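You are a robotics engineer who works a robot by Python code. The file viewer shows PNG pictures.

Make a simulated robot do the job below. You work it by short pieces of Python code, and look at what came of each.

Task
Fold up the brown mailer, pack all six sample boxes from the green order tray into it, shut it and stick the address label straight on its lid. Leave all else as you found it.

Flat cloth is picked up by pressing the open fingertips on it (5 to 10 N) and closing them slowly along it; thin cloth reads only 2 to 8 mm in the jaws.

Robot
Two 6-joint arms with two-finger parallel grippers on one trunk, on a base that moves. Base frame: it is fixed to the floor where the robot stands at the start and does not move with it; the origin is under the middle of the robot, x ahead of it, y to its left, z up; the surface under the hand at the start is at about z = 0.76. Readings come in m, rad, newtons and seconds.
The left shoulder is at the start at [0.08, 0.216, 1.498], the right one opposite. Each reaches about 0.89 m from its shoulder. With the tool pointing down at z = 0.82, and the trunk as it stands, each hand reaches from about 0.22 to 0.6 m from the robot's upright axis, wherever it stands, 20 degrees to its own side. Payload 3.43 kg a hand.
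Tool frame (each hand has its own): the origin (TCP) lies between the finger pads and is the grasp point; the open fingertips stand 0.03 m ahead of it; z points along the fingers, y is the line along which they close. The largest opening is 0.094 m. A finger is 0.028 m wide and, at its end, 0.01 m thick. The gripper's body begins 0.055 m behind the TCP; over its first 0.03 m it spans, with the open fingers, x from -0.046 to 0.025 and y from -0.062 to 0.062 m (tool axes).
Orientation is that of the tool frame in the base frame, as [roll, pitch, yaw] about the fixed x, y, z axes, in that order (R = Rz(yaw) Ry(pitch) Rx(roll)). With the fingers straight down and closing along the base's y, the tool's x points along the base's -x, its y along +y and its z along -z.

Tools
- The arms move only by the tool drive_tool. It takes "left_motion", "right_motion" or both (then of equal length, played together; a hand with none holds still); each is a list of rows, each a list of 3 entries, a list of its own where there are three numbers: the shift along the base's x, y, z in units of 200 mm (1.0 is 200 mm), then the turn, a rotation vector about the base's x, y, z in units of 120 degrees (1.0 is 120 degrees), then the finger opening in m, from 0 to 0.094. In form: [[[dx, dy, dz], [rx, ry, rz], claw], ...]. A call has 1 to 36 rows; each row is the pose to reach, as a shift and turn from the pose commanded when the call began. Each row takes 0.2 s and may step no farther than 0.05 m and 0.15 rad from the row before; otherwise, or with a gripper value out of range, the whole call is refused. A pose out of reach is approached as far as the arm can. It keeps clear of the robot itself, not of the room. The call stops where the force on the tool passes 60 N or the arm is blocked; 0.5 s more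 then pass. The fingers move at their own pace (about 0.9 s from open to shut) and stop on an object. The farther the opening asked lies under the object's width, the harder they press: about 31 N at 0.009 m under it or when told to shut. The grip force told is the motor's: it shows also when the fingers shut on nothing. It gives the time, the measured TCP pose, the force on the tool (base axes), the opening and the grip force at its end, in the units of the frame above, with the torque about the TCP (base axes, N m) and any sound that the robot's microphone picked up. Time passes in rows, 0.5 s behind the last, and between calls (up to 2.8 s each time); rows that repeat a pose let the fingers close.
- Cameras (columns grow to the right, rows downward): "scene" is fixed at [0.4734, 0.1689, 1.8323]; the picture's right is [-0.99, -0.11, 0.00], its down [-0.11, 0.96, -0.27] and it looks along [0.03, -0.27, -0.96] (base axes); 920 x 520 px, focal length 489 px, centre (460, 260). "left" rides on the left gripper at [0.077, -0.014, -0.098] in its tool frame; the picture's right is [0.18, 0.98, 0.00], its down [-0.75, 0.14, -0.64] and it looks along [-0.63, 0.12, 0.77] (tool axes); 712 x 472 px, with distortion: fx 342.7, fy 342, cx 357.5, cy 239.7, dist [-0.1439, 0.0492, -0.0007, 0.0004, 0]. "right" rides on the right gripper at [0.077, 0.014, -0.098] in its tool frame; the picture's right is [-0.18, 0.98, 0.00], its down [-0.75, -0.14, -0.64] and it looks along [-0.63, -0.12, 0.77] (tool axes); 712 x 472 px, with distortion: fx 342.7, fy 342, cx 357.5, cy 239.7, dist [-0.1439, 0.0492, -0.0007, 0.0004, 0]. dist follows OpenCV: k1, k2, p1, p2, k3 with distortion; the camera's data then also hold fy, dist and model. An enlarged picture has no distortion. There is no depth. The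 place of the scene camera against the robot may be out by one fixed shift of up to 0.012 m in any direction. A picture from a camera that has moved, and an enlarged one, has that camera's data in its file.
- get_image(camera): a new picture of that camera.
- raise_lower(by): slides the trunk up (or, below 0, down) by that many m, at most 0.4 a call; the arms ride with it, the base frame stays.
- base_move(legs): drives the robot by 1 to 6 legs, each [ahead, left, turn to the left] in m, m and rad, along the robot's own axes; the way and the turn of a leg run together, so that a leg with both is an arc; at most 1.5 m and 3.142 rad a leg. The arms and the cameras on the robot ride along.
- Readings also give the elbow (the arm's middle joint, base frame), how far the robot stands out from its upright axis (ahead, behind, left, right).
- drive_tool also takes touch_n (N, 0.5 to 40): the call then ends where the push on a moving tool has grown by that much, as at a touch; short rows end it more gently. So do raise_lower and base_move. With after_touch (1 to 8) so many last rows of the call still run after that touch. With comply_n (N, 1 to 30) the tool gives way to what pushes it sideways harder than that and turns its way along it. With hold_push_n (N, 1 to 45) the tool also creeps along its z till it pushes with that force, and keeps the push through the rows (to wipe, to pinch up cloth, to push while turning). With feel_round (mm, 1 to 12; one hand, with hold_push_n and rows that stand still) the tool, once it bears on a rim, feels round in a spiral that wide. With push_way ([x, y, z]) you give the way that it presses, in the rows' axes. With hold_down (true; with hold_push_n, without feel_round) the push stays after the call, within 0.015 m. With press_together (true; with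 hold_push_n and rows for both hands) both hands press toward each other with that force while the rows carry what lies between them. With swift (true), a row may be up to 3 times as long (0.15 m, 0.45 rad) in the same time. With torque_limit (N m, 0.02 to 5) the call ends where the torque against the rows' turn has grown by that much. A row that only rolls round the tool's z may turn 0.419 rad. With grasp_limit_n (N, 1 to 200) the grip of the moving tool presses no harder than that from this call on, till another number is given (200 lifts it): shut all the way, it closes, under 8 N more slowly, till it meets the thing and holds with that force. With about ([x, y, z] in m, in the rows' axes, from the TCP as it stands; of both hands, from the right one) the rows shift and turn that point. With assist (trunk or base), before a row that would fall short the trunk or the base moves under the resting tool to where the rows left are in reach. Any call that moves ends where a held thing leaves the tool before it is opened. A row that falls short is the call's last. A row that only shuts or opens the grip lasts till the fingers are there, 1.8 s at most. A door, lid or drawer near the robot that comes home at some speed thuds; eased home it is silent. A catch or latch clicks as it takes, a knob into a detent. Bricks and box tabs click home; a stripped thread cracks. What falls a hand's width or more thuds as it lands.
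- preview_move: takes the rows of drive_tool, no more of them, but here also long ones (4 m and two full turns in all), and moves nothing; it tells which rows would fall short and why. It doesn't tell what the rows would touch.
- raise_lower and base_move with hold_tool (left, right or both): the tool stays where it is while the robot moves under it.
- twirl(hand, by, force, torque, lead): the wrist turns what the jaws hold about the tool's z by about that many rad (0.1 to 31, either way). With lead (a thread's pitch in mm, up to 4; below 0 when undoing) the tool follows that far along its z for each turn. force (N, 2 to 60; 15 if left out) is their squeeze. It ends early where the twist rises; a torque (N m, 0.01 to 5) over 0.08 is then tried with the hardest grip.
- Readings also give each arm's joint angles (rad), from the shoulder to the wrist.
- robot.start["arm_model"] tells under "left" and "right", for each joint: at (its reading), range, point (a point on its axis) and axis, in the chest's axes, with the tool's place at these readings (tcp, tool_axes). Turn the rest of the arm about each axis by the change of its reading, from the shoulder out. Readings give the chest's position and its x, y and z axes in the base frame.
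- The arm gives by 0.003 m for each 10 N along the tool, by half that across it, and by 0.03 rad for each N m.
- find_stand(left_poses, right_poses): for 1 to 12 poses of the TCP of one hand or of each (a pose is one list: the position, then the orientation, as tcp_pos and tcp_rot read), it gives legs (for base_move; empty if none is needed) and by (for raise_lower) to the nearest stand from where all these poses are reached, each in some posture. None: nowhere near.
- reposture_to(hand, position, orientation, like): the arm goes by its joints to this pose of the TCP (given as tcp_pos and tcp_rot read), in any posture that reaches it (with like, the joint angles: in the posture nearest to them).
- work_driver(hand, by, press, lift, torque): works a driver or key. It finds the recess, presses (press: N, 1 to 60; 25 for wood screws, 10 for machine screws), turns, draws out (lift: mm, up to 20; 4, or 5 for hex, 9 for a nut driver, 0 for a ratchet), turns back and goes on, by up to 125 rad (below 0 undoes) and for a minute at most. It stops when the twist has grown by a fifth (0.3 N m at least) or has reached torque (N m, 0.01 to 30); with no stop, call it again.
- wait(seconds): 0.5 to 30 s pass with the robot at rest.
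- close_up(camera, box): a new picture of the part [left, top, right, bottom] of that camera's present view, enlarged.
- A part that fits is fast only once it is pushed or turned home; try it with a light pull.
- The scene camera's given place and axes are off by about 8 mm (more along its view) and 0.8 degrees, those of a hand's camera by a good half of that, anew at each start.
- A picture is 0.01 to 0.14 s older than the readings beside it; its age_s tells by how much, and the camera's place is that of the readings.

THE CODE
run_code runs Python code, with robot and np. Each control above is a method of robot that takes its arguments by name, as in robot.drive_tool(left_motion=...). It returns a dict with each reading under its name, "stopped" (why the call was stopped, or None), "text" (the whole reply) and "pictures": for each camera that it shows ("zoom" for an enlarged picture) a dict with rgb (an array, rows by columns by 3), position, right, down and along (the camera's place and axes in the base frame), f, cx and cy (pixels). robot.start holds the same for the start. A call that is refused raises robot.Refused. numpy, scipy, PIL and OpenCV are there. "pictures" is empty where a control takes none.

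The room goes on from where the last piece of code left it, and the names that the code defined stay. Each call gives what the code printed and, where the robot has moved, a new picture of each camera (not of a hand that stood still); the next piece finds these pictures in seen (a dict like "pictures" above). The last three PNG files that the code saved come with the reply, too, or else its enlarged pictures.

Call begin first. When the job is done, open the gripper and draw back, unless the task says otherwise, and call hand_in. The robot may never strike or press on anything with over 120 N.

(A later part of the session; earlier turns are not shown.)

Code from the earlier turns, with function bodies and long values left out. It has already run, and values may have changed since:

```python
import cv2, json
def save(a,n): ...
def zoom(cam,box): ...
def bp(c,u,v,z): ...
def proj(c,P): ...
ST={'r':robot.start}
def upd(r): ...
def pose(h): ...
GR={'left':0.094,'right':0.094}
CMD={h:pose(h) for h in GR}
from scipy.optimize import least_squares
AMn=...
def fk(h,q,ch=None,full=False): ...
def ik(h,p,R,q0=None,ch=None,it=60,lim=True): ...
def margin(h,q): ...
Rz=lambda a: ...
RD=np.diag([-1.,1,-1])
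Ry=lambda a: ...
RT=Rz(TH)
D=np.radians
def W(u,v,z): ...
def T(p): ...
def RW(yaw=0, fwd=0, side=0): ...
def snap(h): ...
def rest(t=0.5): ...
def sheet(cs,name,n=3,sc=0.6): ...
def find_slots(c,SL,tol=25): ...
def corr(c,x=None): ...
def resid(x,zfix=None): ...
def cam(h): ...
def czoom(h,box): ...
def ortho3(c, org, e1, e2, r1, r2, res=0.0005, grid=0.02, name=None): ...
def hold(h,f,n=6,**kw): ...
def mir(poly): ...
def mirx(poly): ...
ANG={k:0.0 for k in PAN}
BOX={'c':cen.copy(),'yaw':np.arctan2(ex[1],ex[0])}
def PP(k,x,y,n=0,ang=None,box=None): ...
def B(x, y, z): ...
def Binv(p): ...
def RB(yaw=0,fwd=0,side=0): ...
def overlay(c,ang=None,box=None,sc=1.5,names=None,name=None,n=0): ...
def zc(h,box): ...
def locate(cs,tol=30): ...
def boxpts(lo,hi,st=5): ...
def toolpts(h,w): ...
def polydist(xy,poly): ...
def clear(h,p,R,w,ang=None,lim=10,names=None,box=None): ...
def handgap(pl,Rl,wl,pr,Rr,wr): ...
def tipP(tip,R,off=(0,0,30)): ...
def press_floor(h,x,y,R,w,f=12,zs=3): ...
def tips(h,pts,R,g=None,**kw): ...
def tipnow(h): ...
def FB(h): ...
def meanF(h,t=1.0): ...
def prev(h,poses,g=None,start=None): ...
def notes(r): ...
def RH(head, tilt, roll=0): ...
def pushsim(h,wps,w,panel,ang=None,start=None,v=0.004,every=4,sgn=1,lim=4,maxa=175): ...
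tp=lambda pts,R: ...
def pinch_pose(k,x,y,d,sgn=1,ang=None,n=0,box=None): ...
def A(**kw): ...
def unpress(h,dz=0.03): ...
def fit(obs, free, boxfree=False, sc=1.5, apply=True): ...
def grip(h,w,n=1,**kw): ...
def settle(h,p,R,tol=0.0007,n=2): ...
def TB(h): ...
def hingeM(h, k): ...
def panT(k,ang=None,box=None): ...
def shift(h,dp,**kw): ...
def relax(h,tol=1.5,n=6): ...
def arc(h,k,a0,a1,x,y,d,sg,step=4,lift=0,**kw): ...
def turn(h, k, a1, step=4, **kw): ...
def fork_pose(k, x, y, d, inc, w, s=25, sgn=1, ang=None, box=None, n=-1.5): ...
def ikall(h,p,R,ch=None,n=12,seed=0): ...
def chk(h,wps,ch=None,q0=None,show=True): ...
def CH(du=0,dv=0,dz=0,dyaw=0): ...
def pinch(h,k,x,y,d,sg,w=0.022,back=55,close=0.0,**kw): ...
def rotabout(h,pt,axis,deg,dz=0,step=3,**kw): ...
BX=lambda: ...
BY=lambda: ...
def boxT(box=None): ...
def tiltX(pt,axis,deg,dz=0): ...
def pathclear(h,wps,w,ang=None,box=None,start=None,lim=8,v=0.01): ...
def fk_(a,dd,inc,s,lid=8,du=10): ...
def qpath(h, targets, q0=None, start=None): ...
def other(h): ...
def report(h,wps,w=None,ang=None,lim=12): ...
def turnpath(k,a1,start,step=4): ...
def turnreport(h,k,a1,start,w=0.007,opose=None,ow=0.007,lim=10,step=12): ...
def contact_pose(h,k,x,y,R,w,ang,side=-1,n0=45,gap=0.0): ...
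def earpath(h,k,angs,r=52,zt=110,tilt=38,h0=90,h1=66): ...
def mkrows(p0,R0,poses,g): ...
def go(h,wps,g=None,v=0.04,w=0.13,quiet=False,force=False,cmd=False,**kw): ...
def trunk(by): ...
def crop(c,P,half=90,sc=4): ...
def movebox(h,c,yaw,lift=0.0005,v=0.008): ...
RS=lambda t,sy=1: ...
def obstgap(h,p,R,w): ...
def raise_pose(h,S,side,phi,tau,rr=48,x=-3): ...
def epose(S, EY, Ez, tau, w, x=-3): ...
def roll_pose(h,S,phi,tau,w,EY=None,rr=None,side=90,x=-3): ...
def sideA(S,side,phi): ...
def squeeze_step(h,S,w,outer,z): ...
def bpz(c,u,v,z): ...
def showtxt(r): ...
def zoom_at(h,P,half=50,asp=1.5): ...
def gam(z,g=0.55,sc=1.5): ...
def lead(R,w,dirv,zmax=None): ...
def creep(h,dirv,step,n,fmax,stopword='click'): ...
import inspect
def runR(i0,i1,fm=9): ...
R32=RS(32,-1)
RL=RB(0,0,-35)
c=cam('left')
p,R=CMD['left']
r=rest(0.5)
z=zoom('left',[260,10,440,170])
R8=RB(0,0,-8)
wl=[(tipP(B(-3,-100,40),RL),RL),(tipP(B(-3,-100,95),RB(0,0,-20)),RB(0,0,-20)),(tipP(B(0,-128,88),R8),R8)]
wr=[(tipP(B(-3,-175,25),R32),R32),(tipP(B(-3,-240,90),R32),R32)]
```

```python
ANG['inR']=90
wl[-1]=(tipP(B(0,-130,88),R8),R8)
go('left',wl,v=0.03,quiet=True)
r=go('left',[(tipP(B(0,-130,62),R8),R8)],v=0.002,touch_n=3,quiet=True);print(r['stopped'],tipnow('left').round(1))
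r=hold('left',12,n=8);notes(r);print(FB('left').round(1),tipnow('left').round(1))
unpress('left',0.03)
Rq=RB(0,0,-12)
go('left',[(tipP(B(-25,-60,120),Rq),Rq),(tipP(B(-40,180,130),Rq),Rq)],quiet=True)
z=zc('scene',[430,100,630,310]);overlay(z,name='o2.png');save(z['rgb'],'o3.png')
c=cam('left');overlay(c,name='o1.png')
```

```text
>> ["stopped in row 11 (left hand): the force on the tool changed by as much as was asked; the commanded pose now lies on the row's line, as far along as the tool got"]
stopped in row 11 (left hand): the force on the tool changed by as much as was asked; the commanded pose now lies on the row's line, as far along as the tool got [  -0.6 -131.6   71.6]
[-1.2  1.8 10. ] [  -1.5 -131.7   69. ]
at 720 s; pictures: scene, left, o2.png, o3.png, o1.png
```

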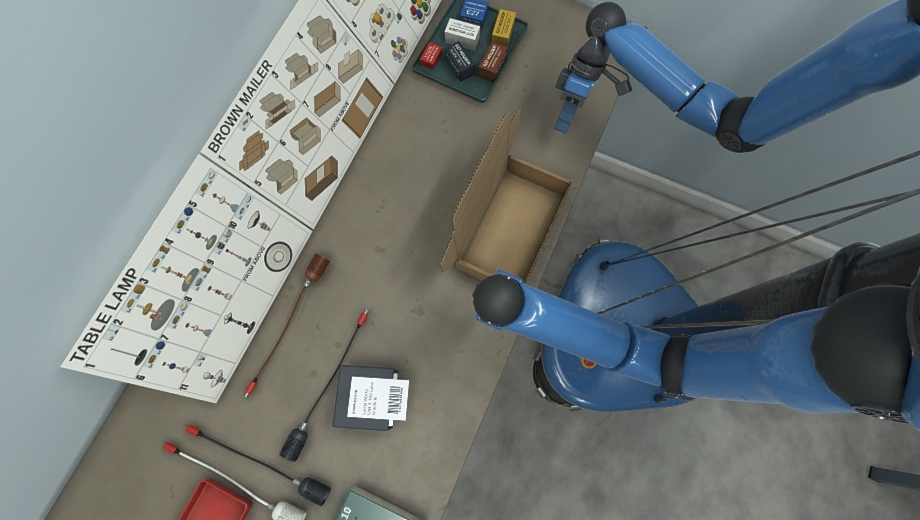

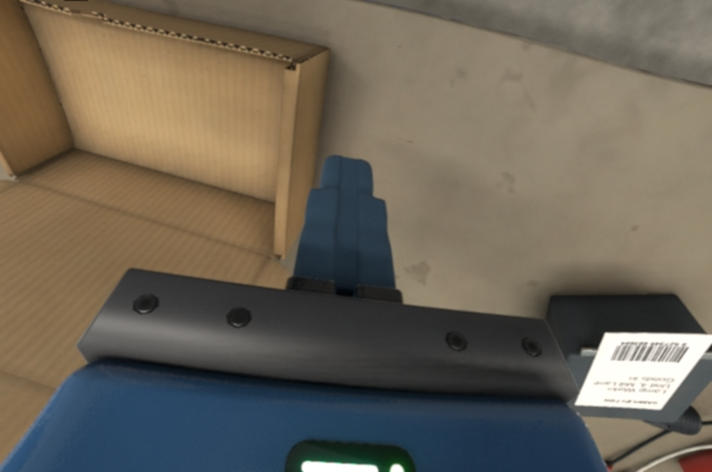

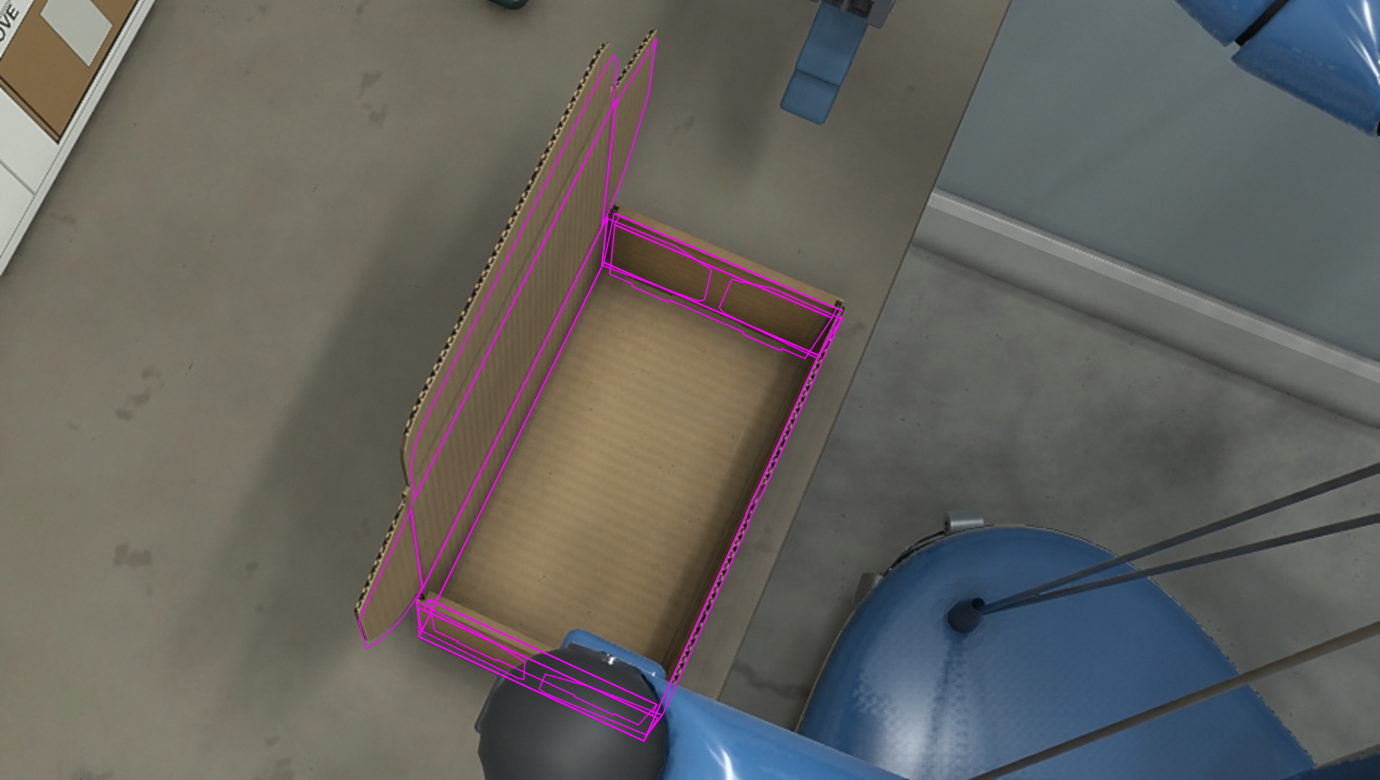

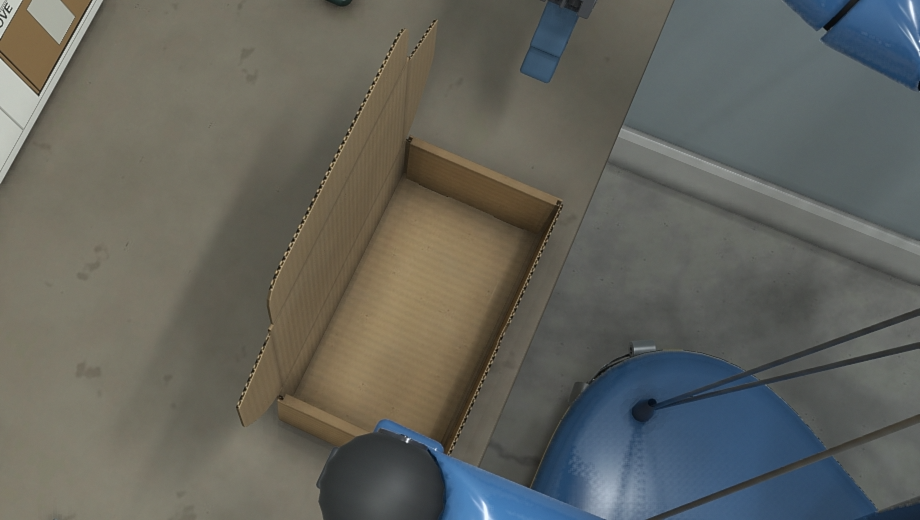

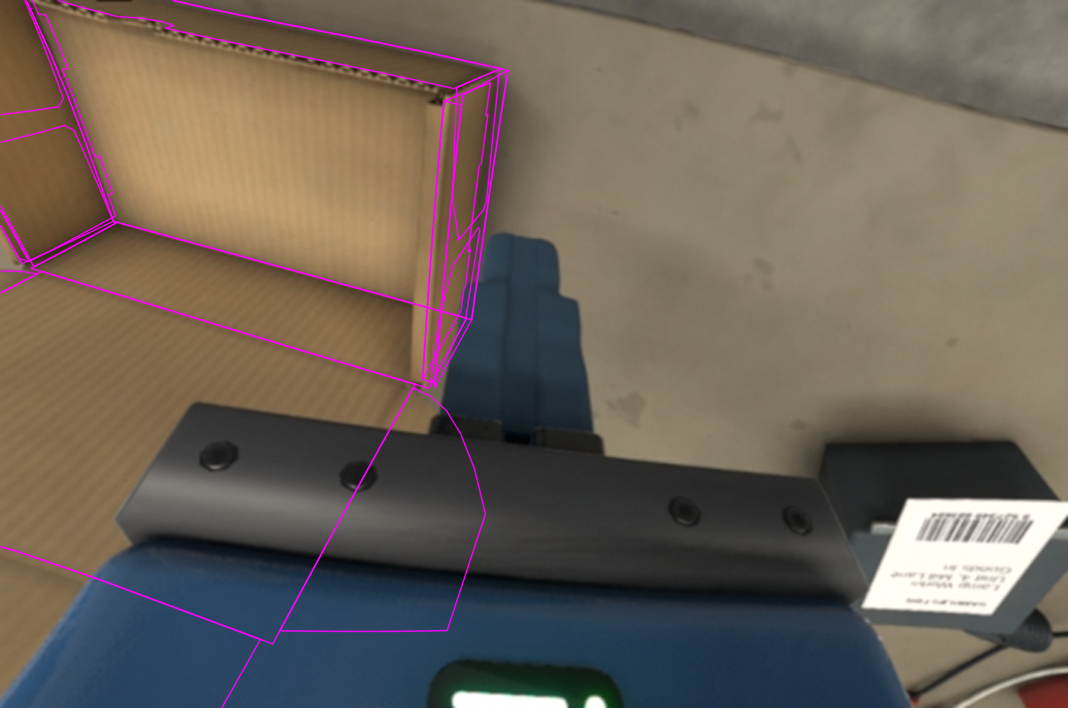

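```python
BOX['c']=BOX['c']-BY()*0.004
zt=zc('scene',[400,0,560,105]);save(cv2.resize(zt['rgb'],None,fx=1.5,fy=1.5,interpolation=cv2.INTER_CUBIC),'o1.png');print(zt['rgb'].shape)
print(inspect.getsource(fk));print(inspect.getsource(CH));print(AMn['right']['rng'])
q=np.array(ST['r']['right_joint angles']);pp,RR,pts,axs=fk('right',q,None,True)
print([T(p).round(3) for p in pts],T(pp))
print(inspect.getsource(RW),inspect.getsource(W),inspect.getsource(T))
```

```text
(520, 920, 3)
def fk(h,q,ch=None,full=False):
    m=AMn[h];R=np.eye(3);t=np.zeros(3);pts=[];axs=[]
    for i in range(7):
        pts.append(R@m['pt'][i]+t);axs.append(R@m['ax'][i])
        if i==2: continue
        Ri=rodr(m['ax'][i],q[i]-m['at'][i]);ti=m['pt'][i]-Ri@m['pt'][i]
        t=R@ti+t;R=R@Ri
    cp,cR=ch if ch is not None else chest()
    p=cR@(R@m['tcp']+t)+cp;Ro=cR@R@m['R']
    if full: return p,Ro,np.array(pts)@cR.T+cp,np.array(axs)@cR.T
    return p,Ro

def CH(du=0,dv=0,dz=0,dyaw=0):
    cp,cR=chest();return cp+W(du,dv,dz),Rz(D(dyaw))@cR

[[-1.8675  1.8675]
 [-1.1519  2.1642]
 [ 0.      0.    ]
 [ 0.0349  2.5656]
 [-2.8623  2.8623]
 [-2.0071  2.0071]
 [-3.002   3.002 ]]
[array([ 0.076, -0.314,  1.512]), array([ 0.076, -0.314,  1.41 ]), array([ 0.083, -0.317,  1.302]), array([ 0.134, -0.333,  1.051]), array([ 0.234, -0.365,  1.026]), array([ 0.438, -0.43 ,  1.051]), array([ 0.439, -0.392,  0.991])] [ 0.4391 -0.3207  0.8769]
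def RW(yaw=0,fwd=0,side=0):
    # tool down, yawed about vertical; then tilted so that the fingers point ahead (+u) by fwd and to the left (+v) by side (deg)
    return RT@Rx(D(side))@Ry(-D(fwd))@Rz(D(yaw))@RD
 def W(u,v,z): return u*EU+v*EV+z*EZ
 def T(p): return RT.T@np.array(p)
at 720 s; pictures: o1.png
```

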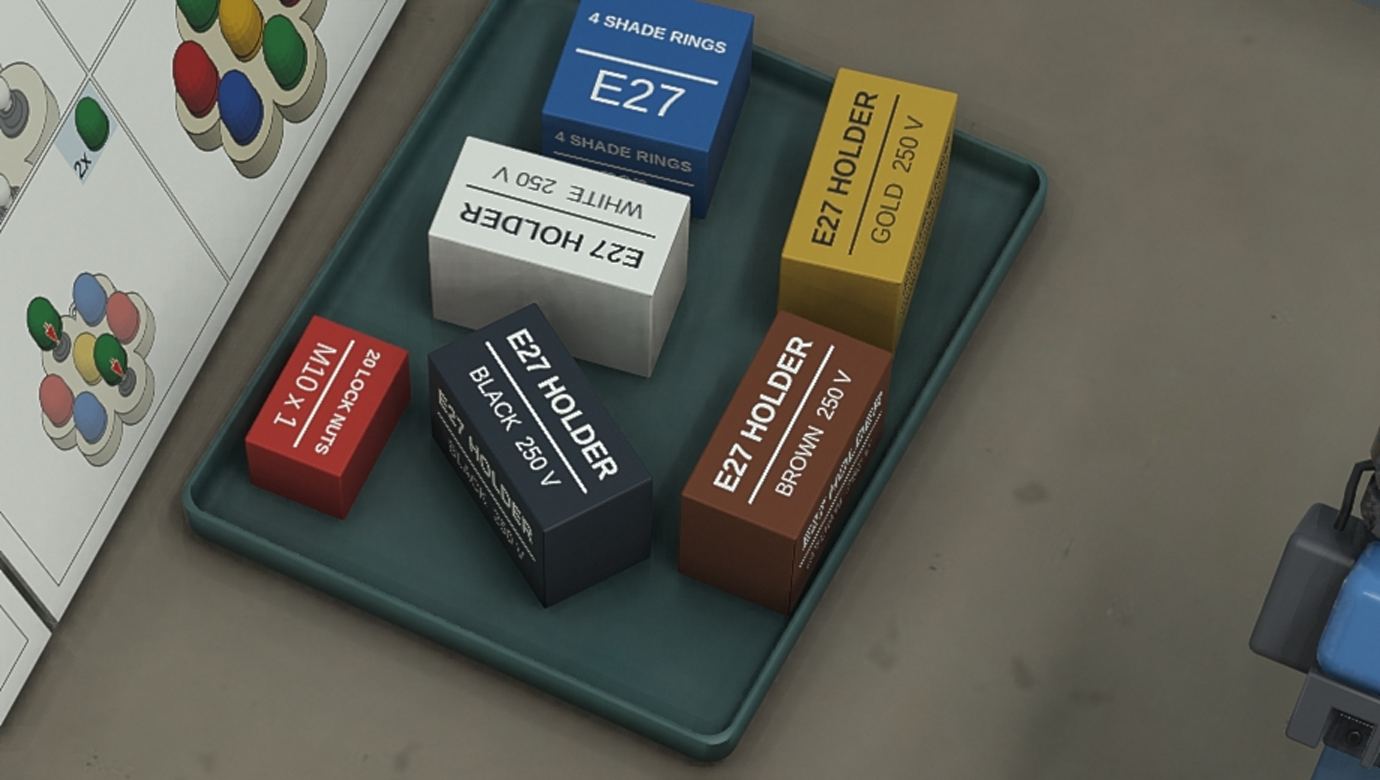

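```python
ZTR=0.7625
# corners: index 0..3 = (+l,+w),(+l,-w),(-l,-w),(-l,+w)
SG=[(1,1),(1,-1),(-1,-1),(-1,1)]
def icorner(it,i,top=1):
    u,v,yaw,l,w_,hh=it[:6];z0=it[6] if len(it)>6 else ZTR
    c_,s_=np.cos(D(yaw)),np.sin(D(yaw));a,b=SG[i][0]*l/2000,SG[i][1]*w_/2000
    return W(u+c_*a-s_*b,v+s_*a+c_*b,z0+top*hh/1000)
def ifit(obs,x0,fix=None):
    def f(x):
        r=np.concatenate([proj(c,icorner(x,i,t))[0]-np.array([uu,vv])/sc for c,i,t,uu,vv,sc in obs])
        if fix is not None: r=np.r_[r,(x[3:6]-np.array(fix))*3]
        return r
    s=least_squares(f,x0,x_scale=[1e-3,1e-3,1,1,1,1]);return s.x,s.fun
raw={'brown':([(780,311),(893,353),(797,540),(681,494)],{3:(679,571),2:(788,613)}),
'gold':([(839,68),(958,94),(904,284),(781,255)],{2:(897,352)}),
'black':([(536,302),(653,480),(546,531),(428,355)],{2:(545,607),1:(651,556),3:(433,435)}),
'white':([(468,137),(690,196),(651,295),(429,234)],{3:(434,319),2:(648,377),1:(686,279)}),
'blue':([None,(754,15),(708,150),(542,113)],{2:(705,218)}),
'red':([(315,316),(409,350),(341,477),(246,440)],{3:(250,484),2:(343,519),1:(410,393)})}
IT={};OBS={}
for k_,(tp,bt) in raw.items():
    P_=[T(bp(zt,p[0]/1.5,p[1]/1.5,ZTR+0.045)) if p else None for p in tp]
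    if P_[0] is None: P_[0]=P_[1]+P_[3]-P_[2]
    P_=np.array(P_);cc=P_.mean(0);e=[P_[1]-P_[0],P_[2]-P_[1]];L=[np.linalg.norm(x) for x in e];j=int(np.argmax(L))
    x0=[cc[0],cc[1],np.degrees(np.arctan2(e[j][1],e[j][0])),L[j]*1000,L[1-j]*1000,45]
    idx=[int(np.argmin([np.linalg.norm(T(icorner(x0,i))-p) for i in range(4)])) for p in P_]
    obs=[(zt,idx[i],1,*tp[i],1.5) for i in range(4) if tp[i]]+[(zt,idx[i],0,*bt[i],1.5) for i in bt]
    x,r=ifit(obs,x0);IT[k_]=x;OBS[k_]=obs;print(k_,x.round(4),np.abs(r).max().round(1))
for p in [(185,497),(722,752),(1047,178)]: print(T(bp(zt,p[0]/1.5,p[1]/1.5,0.775)).round(3))
def ioverlay(c,name=None,sc=1.5,its=None):
    im=cv2.resize(c['rgb'],None,fx=sc,fy=sc,interpolation=cv2.INTER_CUBIC)
    for k_,it in (its or IT).items():
        for i in range(4):
            for a,b in [((i,1),((i+1)%4,1)),((i,0),((i+1)%4,0)),((i,0),(i,1))]:
                uv=proj(c,np.linspace(icorner(it,*a),icorner(it,*b),5))*sc-0.5
                if np.abs(uv).max()<4000:
                    for j in range(4): cv2.line(im,tuple((uv[j]*16).astype(int)),tuple((uv[j+1]*16).astype(int)),(255,0,255) if a[1]+b[1]==2 else (0,255,255),1,cv2.LINE_AA,4)
    if name: save(im,name)
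    return im
ioverlay(zt,'o1.png');
```

```text
brown [ 0.6667 -0.4536 90.5486 80.111  41.3853 39.8593] 1.0
gold [  0.684   -0.5619 100.334   80.4805  43.1195  33.8651] 1.1
black [  0.7424  -0.4202 144.9268  79.58    41.3817  40.5666] 0.8
white [   0.771    -0.4955 -172.4956   79.1882   42.3869   40.6324] 0.9
blue [   0.7734   -0.5726 -170.4052   59.74     59.5348   31.8933] 0.8
red [ 0.8179 -0.4097 91.4461 55.5216 35.3054 22.0102] 0.8
[ 0.848 -0.359  0.775]
[ 0.641 -0.347  0.775]
[ 0.634 -0.605  0.775]
at 720 s; pictures: o1.png
```

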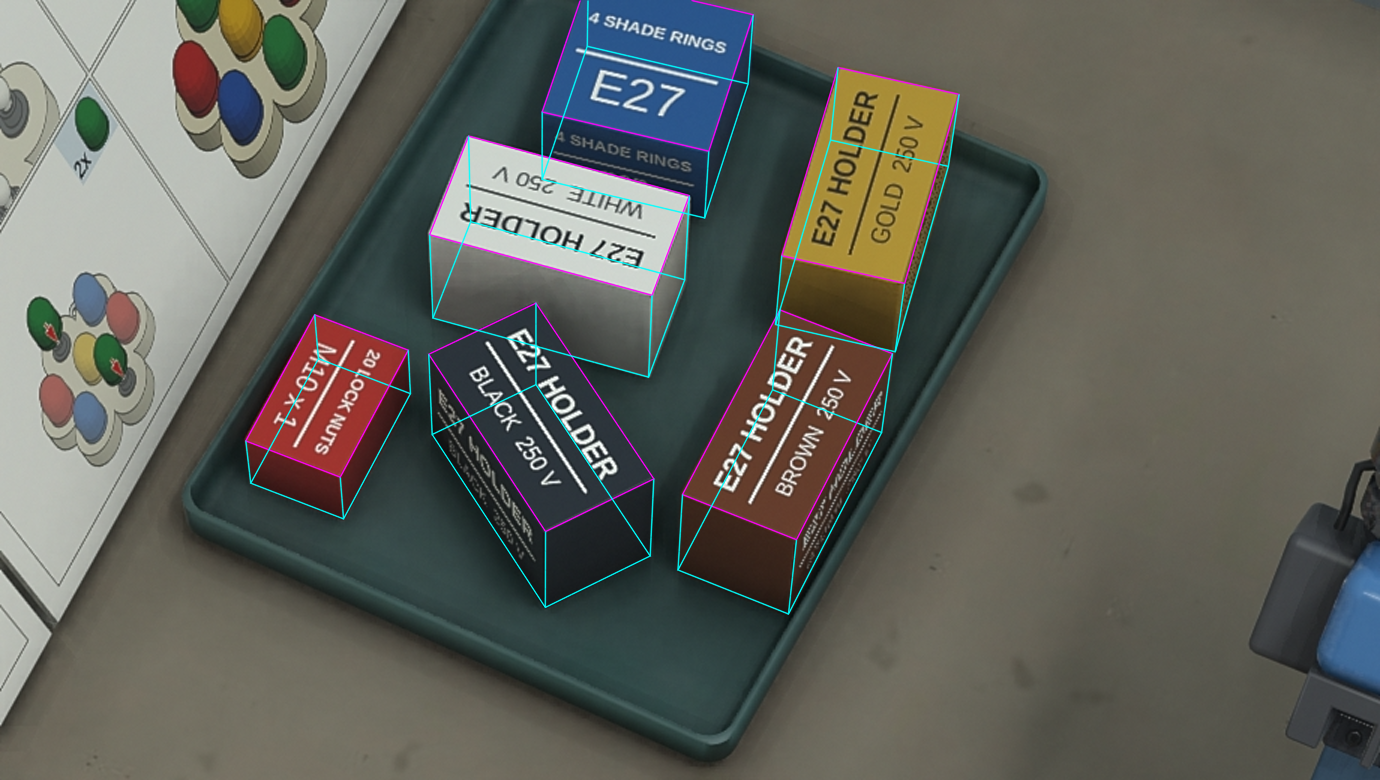

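```python
for k_ in ['brown','gold','black','white']:
    obs=[o for o in OBS[k_] if not (k_=='gold' and o[2]==0)]
    IT[k_],r=ifit(obs,IT[k_],fix=(80,42,41));print(k_,IT[k_].round(4),np.abs(r).max().round(1))
def RT_(head,tilt): return RT@Rz(D(head))@Ry(-D(tilt))@RD
def wrap(a,per=180): return (a+per/2)%per-per/2
GRIP={'brown':'L','gold':'L','black':'W','white':'W','blue':'W','red':'L'}
TIPZ={'brown':20,'gold':20,'black':20,'white':20,'blue':11,'red':8}
def pickpose(k_,tilt=20,dz=0):
    it=IT[k_];hd=wrap(it[2]+(90 if GRIP[k_]=='L' else 0),90 if k_=='blue' else 180);R=RT_(hd,tilt)
    fw=RT@np.array([np.cos(D(hd)),np.sin(D(hd)),0]);tz=TIPZ[k_]
    tip=W(it[0],it[1],ZTR+(tz+dz)/1000)+fw*((it[5]-tz)/2*np.tan(D(tilt))/1000)
    return tipP(tip,R),R
PLACE={'brown':(49,-50,0),'gold':(49,48,0),'white':(-17,-88,0),'black':(-17,-30,0),'blue':(-10,37,0),'red':(-10,95,90)}
def placepose(k_,tilt=20,dz=0):
    X,Y,hd=PLACE[k_];R=RH(hd,tilt);it=IT[k_];tz=TIPZ[k_]
    fw=Rz(BOX['yaw']+D(hd))@np.array([1,0,0])
    return tipP(B(X,Y,3+tz+dz)+fw*((it[5]-tz)/2*np.tan(D(tilt))/1000),R),R
q0=np.array([0,0.3,0,1.3,0,-1.3,0])
for du,dv in [(0,0),(0.03,-0.08),(0.04,-0.14)]:
  for dz in [0,-0.08,-0.14,-0.2]:
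    ch=CH(du,dv,dz);s=''
    for k_ in IT:
        for f,dzz in ((pickpose,0),(pickpose,90),(placepose,0),(placepose,85)):
            q,e=ik('right',*f(k_,20,dzz),q0,ch);s+=('%.2f'%margin('right',q) if e<5e-4 else ' -- ')+' '
        s+='| '
    print(du,dv,dz,s)
```

```text
brown [ 0.6665 -0.4531 90.481  79.9153 41.7542 40.788 ] 1.5
gold [  0.6821  -0.5558 100.165   79.9907  42.1598  41.0058] 0.7
black [  0.7424  -0.4201 144.8992  79.8266  41.7381  40.8619] 1.0
white [   0.771    -0.4954 -172.4662   79.6605   42.114    40.8989] 1.2
0 0 0 0.59 0.72 0.78 0.51 |  --  0.61 0.79 0.52 |  --   --  0.73 0.47 |  --   --  0.75 0.49 |  --   --  0.75 0.49 |  --   --  0.77 0.50 | 
0 0 -0.08 0.76 0.48 0.53 0.27 | 0.54 0.58 0.54 0.29 |  --  0.67 0.48 0.22 |  --   --  0.51 0.24 |  --   --  0.50 0.25 |  --   --  0.51 0.27 | 
0 0 -0.14 0.57 0.32 0.35 0.09 | 0.67 0.41 0.36 0.13 | 0.68 0.49 0.30 0.03 |  --  0.57 0.32 0.04 |  --   --  0.33 0.08 |  --   --  0.34 0.10 | 
0 0 -0.2 0.40 0.18 0.17  --  | 0.49 0.27 0.19  --  | 0.57 0.34 0.11  --  | 0.40 0.52 0.12  --  |  --   --  0.15  --  |  --  0.27 0.17  --  | 
0.03 -0.08 0 0.95 0.65 0.75 0.49 | 0.61 0.69 0.81 0.53 |  --  0.76 0.69 0.43 |  --  0.45 0.70 0.44 |  --   --  0.74 0.48 |  --   --  0.86 0.58 | 
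0.03 -0.08 -0.08 0.68 0.41 0.50 0.25 | 0.72 0.45 0.55 0.30 | 0.71 0.53 0.44 0.19 | 0.30 0.66 0.46 0.20 |  --  0.61 0.49 0.25 |  --  0.36 0.60 0.35 | 
0.03 -0.08 -0.14 0.50 0.25 0.33 0.08 | 0.53 0.29 0.37 0.14 | 0.62 0.37 0.27 0.02 | 0.76 0.49 0.27 0.01 | 0.39 0.58 0.32 0.08 |  --  0.69 0.42 0.18 | 
0.03 -0.08 -0.2 0.33 0.09 0.15  --  | 0.37 0.14 0.21  --  | 0.45 0.23 0.09  --  | 0.57 0.35 0.09  --  | 0.67 0.42 0.15  --  | 0.57 0.52 0.25 0.03 | 
0.04 -0.14 0 0.93 0.63 0.76 0.49 | 0.84 0.65 0.68 0.58 |  --  0.75 0.69 0.43 |  --  0.69 0.68 0.42 |  --  0.41 0.79 0.51 |  --   --  0.72 0.67 | 
0.04 -0.14 -0.08 0.66 0.39 0.51 0.26 | 0.68 0.42 0.60 0.35 | 0.75 0.49 0.44 0.20 | 0.63 0.61 0.44 0.18 |  --  0.67 0.52 0.28 |  --  0.54 0.68 0.43 | 
0.04 -0.14 -0.14 0.48 0.23 0.33 0.10 | 0.50 0.25 0.42 0.19 | 0.58 0.33 0.27 0.03 | 0.70 0.45 0.26 0.01 | 0.75 0.50 0.35 0.12 |  --  0.64 0.50 0.27 | 
0.04 -0.14 -0.2 0.31 0.07 0.17  --  | 0.33 0.10 0.26 0.05 | 0.41 0.19 0.10  --  | 0.53 0.30 0.08  --  | 0.58 0.35 0.19  --  | 0.68 0.48 0.33 0.12 |
at 720 s; pictures: none, as the robot has not moved
```

```python
RLp=RW(0,45,-10)
PL=(W(0.40,0.30,1.10),RLp)
wl=qpath('left',[(W(0.40,0.20,0.99),RW(0,20,-10)),PL]);report('left',wl,0.0);chk('left',[PL])
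Rv=RT_(0,25)
PV=(W(0.56,-0.40,0.96),Rv)
wr=qpath('right',[(W(0.43,-0.38,0.92),RS(15,-1)),PV]);report('right',wr,0.0);chk('right',[PV]);
```

```text
left clear {} handgap 410 zmin 141 every row is in reach
    0.0 0.07 [ 0.84 -0.03  0.    2.38  0.68 -1.79 -0.43]
right clear {} handgap 399 zmin 92 every row is in reach
    0.0 0.21 [ 0.22  0.17  0.    1.79  0.09 -1.53 -0.2 ]
at 720 s; pictures: scene
```

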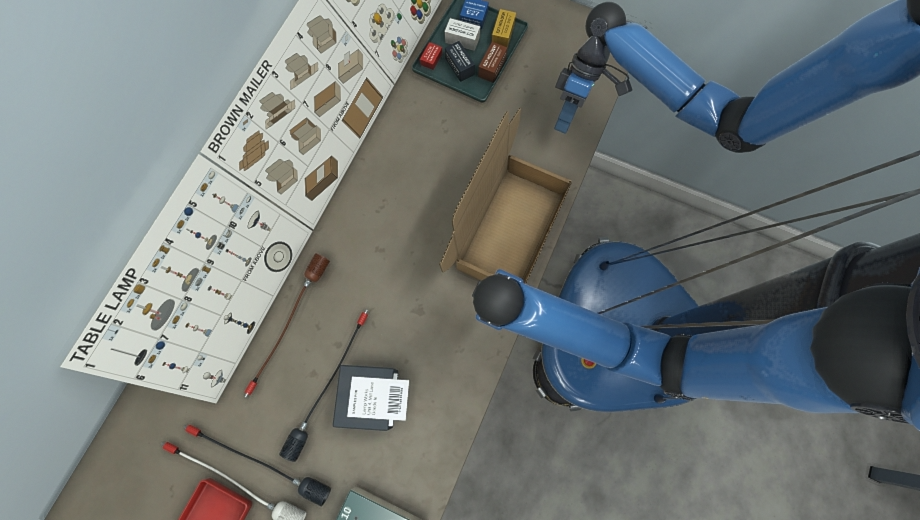

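```python
PL=(W(0.45,0.31,1.09),RW(0,55,-10))
wl=qpath('left',[(W(0.40,0.20,0.99),RW(0,20,-10)),PL]);chk('left',[PL])
go('left',wl,quiet=True)
go('right',wr,g=0.094,quiet=True)
r=upd(robot.base_move(legs=[[0.033,-0.11,0]]));notes(r);rest(0.6)
for h_ in GR: CMD[h_]=pose(h_)
print(r['stopped'],T(ST['r']['chest position']),ST['r']['robot x, y, heading'],ST['r']['stands out'],T(pose('right')[0]),T(pose('left')[0]))
c=cam('right');ioverlay(c,'o1.png');
```

```text
0.0 0.1 [ 0.78 -0.04  0.    2.25  0.71 -1.5  -0.48]
None [ 0.0288 -0.2074  1.4096] [-0.0386, -0.2068, -0.318] [0.589, 0.342, 0.482, 0.378] [ 0.5927 -0.5087  0.9604] [0.4861 0.1998 1.0886]
at 727 s; pictures: scene, right, left, o1.png
```

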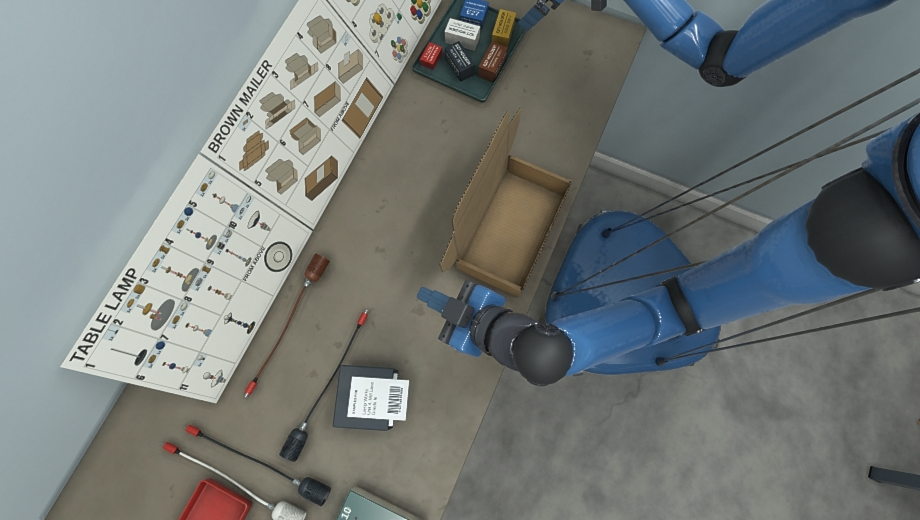

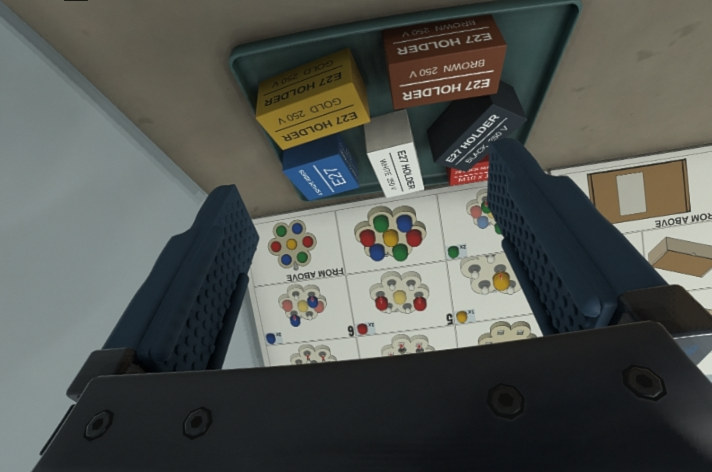

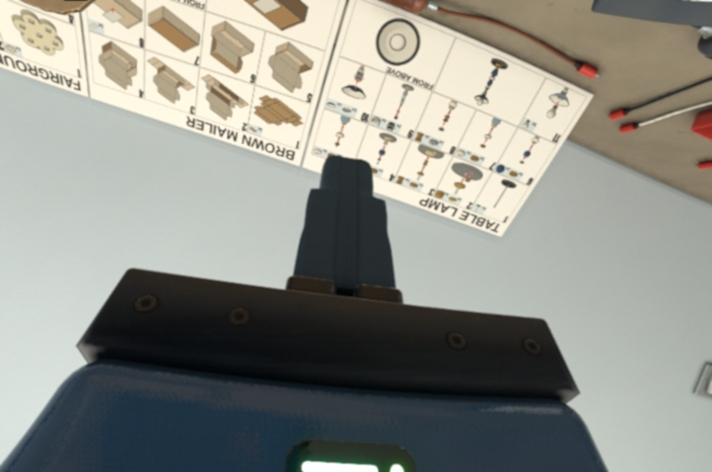

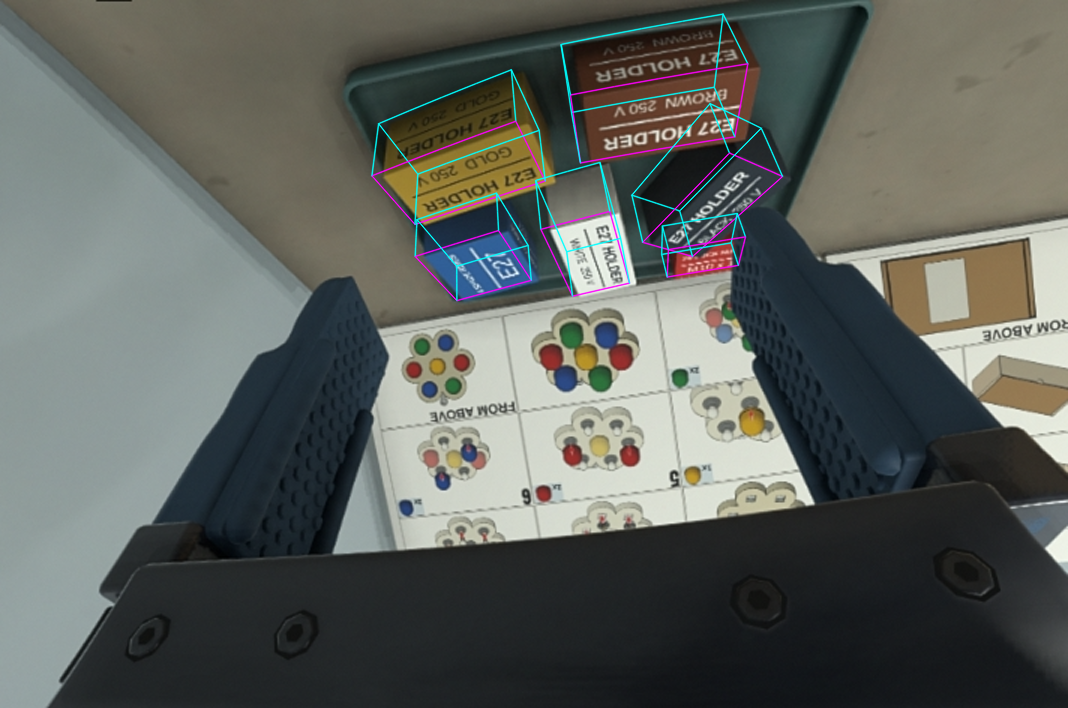

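```python
z1=zc('right',[220,0,590,230]);ioverlay(z1,'o1.png',sc=2);save(cv2.resize(z1['rgb'],None,fx=2,fy=2,interpolation=cv2.INTER_CUBIC),'o2.png')
zs=zc('scene',[400,265,520,335]);im=cv2.resize(zs['rgb'],None,fx=1.5,fy=1.5)
p,R=pose('left')
for a in [(-14,-10),(-14,10),(14,-10),(14,10)]:
    uv=proj(zs,p+R@np.array([a[0],a[1],30])/1000)[0]*1.5;cv2.circle(im,tuple(uv.astype(int)),4,(255,0,255),1)
save(im,'o3.png')
```

```text
at 727 s; pictures: o1.png, o2.png, o3.png
```

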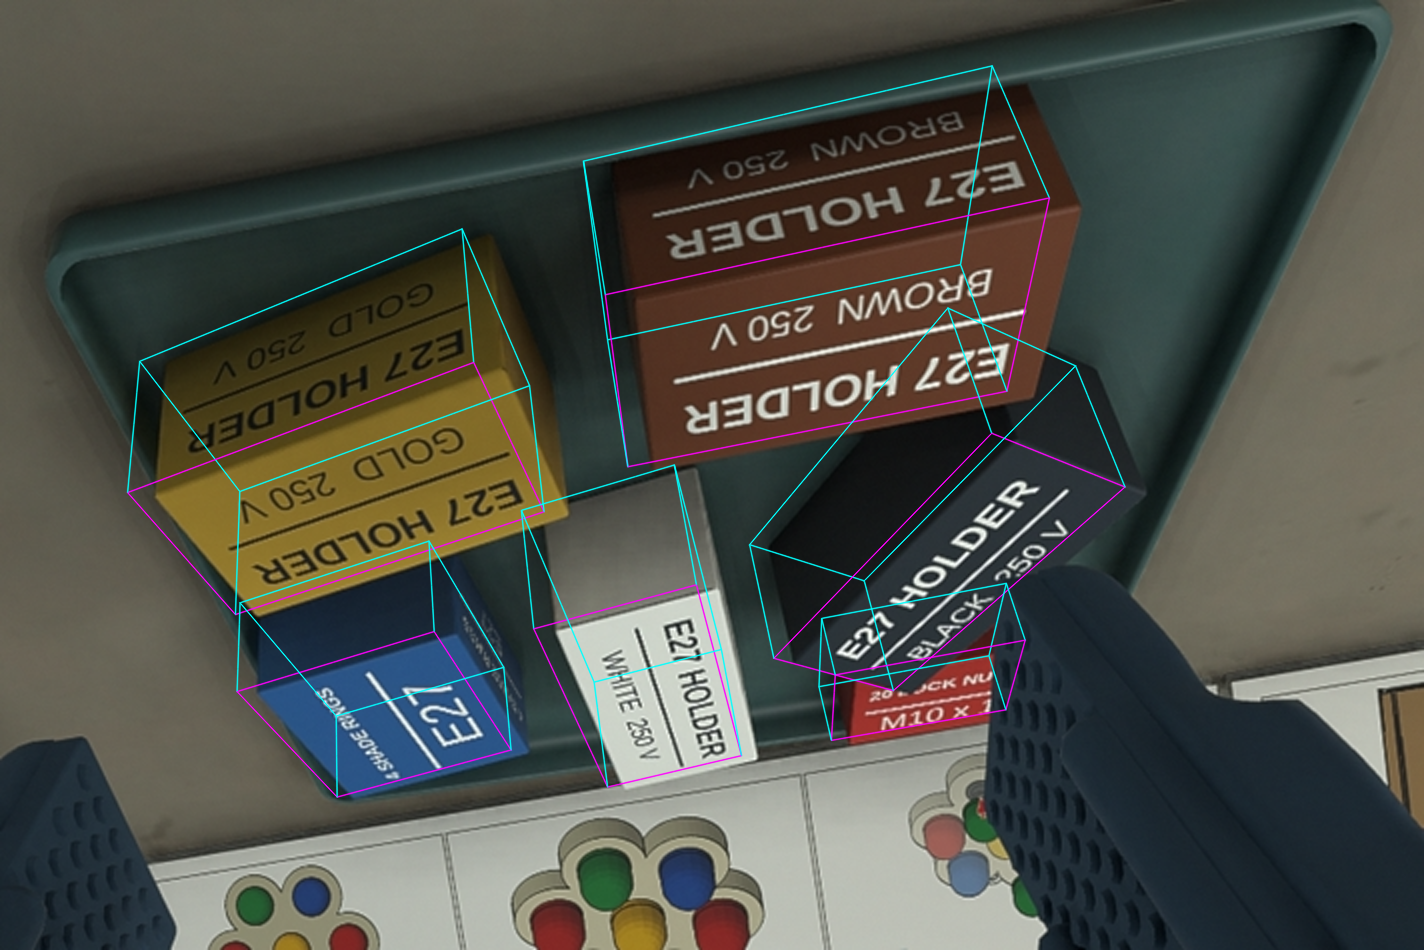

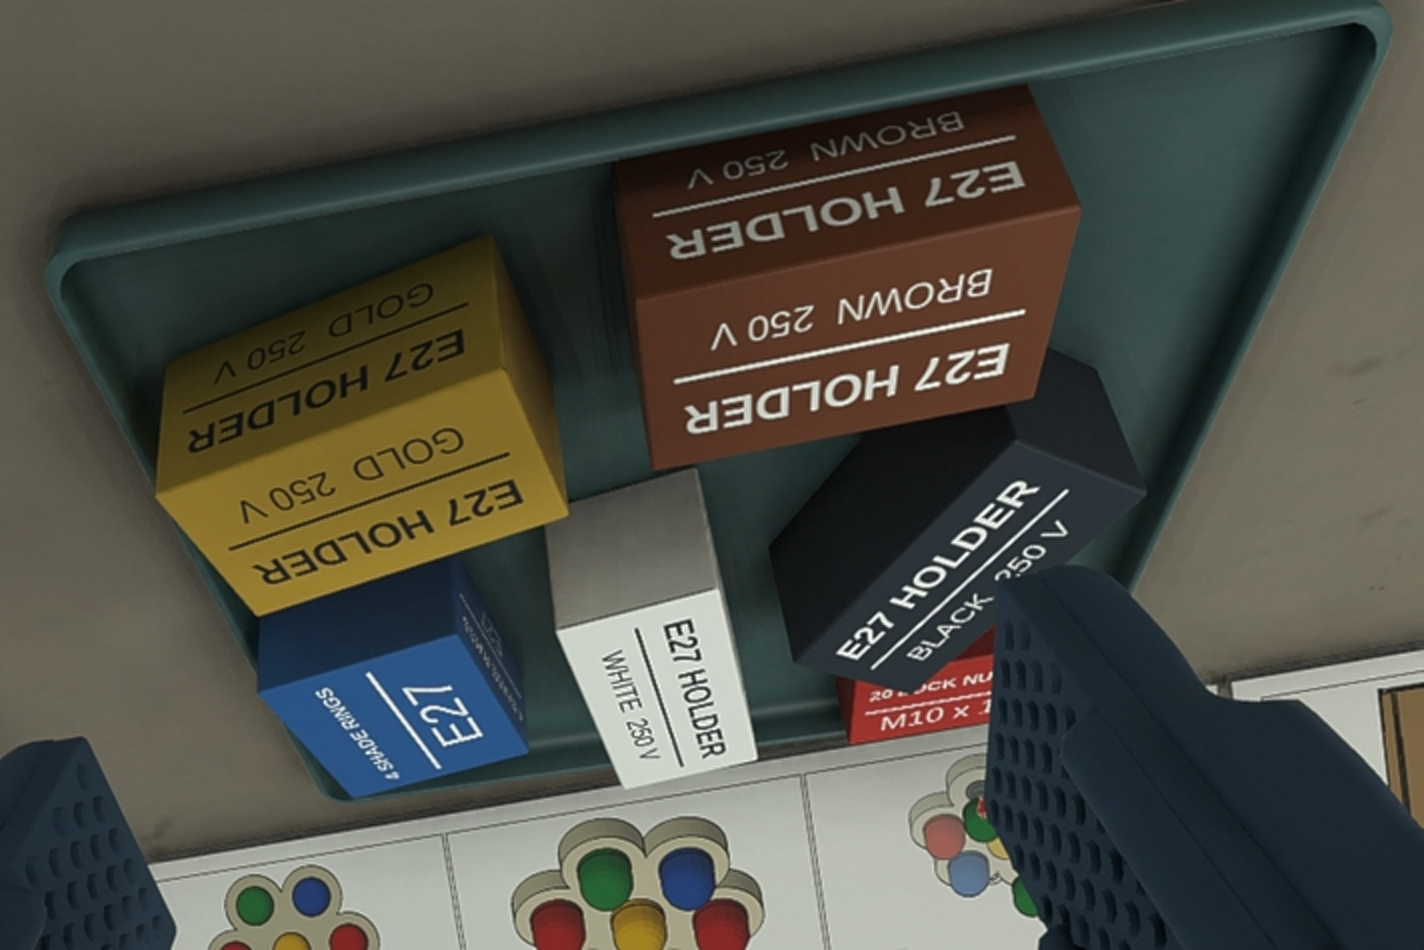

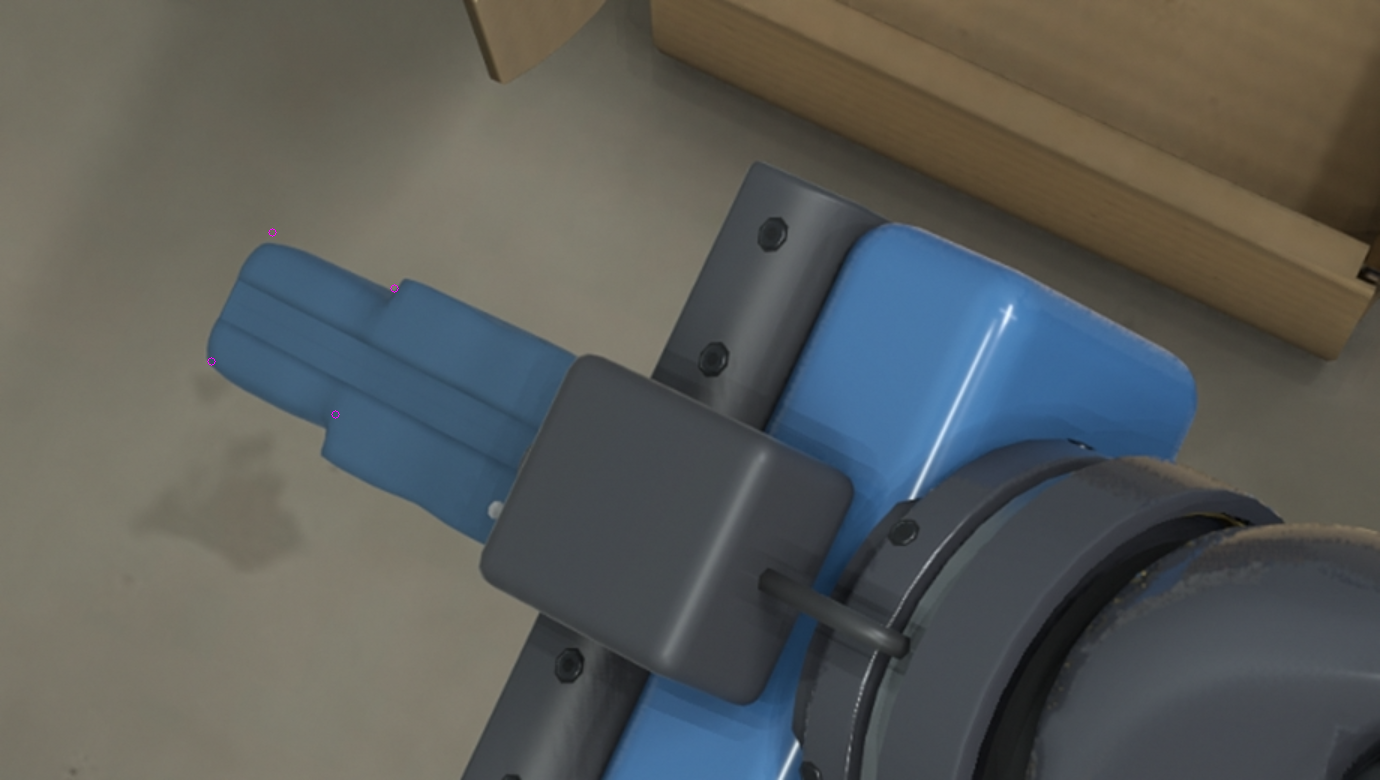

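```python
def near_obs(c,it,pts,sc):
    out=[]
    for uu,vv,t in pts:
        i=int(np.argmin([np.linalg.norm(proj(c,icorner(it,i,t))[0]*sc-[uu,vv]) for i in range(4)]));out.append((c,i,t,uu,vv,sc))
    return out
H1={'brown':[(636,298,1),(1081,206,1),(1034,396,1),(651,470,1)],
'gold':[(156,497,1),(503,369,1),(568,517,1),(258,615,1),(492,235,0),(165,362,0)],
'white':[(556,632,1),(719,589,1),(758,759,1),(624,789,1),(697,467,0)],
'blue':[(257,693,1),(455,633,1),(529,751,1),(355,798,1)],
'black':[(1016,440,1),(1145,492,1),(793,662,1),(1097,368,0),(769,548,0)]}
DIM={'brown':(80,42,42),'gold':(80,42,42),'white':(80,42,42),'black':(80,42,42),'blue':(60,60,32),'red':(55,35,22)}
IT0={k_:v_.copy() for k_,v_ in IT.items()}
for k_,pts in H1.items():
    obs=near_obs(z1,IT0[k_],pts,2)
    x,r=ifit(obs,IT0[k_]);print(k_,'free',x.round(4),np.abs(r).max().round(1))
    x,r=ifit(obs,IT0[k_],fix=DIM[k_]);print(k_,x.round(4),np.abs(r).max().round(1),((x-IT0[k_])[:2]*1000).round(1));IT[k_]=x
IT['red'][:2]=IT0['red'][:2]+[0.0,0.006]
ioverlay(z1,'o1.png',sc=2);
```

```text
brown free [   1.4902   -0.2057   89.9422  461.3932  238.0786 -921.0081] 0.5
brown [ 0.668  -0.4478 89.9961 80.0799 41.7913 41.9885] 0.7 [1.4 5.3]
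gold free [ 0.684  -0.5505 99.591  79.8494 41.6976 41.5772] 0.8
gold [ 0.684  -0.5504 99.6036 79.9125 41.8611 41.8137] 1.1 [1.8 5.4]
white free [   0.7729   -0.4902 -172.926    79.4708   42.1538   41.6238] 0.5
white [   0.7728   -0.4902 -172.9764   79.9126   42.0303   41.8842] 0.6 [1.8 5.2]
blue free [   0.5685   -0.5168 -170.2961   15.7148   15.6521  188.7866] 0.1
blue [   0.7754   -0.5675 -170.2637   59.9818   59.92     31.9723] 0.3 [2.  5.2]
black free [  0.7448  -0.4149 144.9632  80.0487  41.4286  41.4353] 0.9
black [  0.7445  -0.4149 145.0661  79.9648  41.8696  41.8477] 1.2 [2.1 5.2]
at 727 s; pictures: o1.png
```

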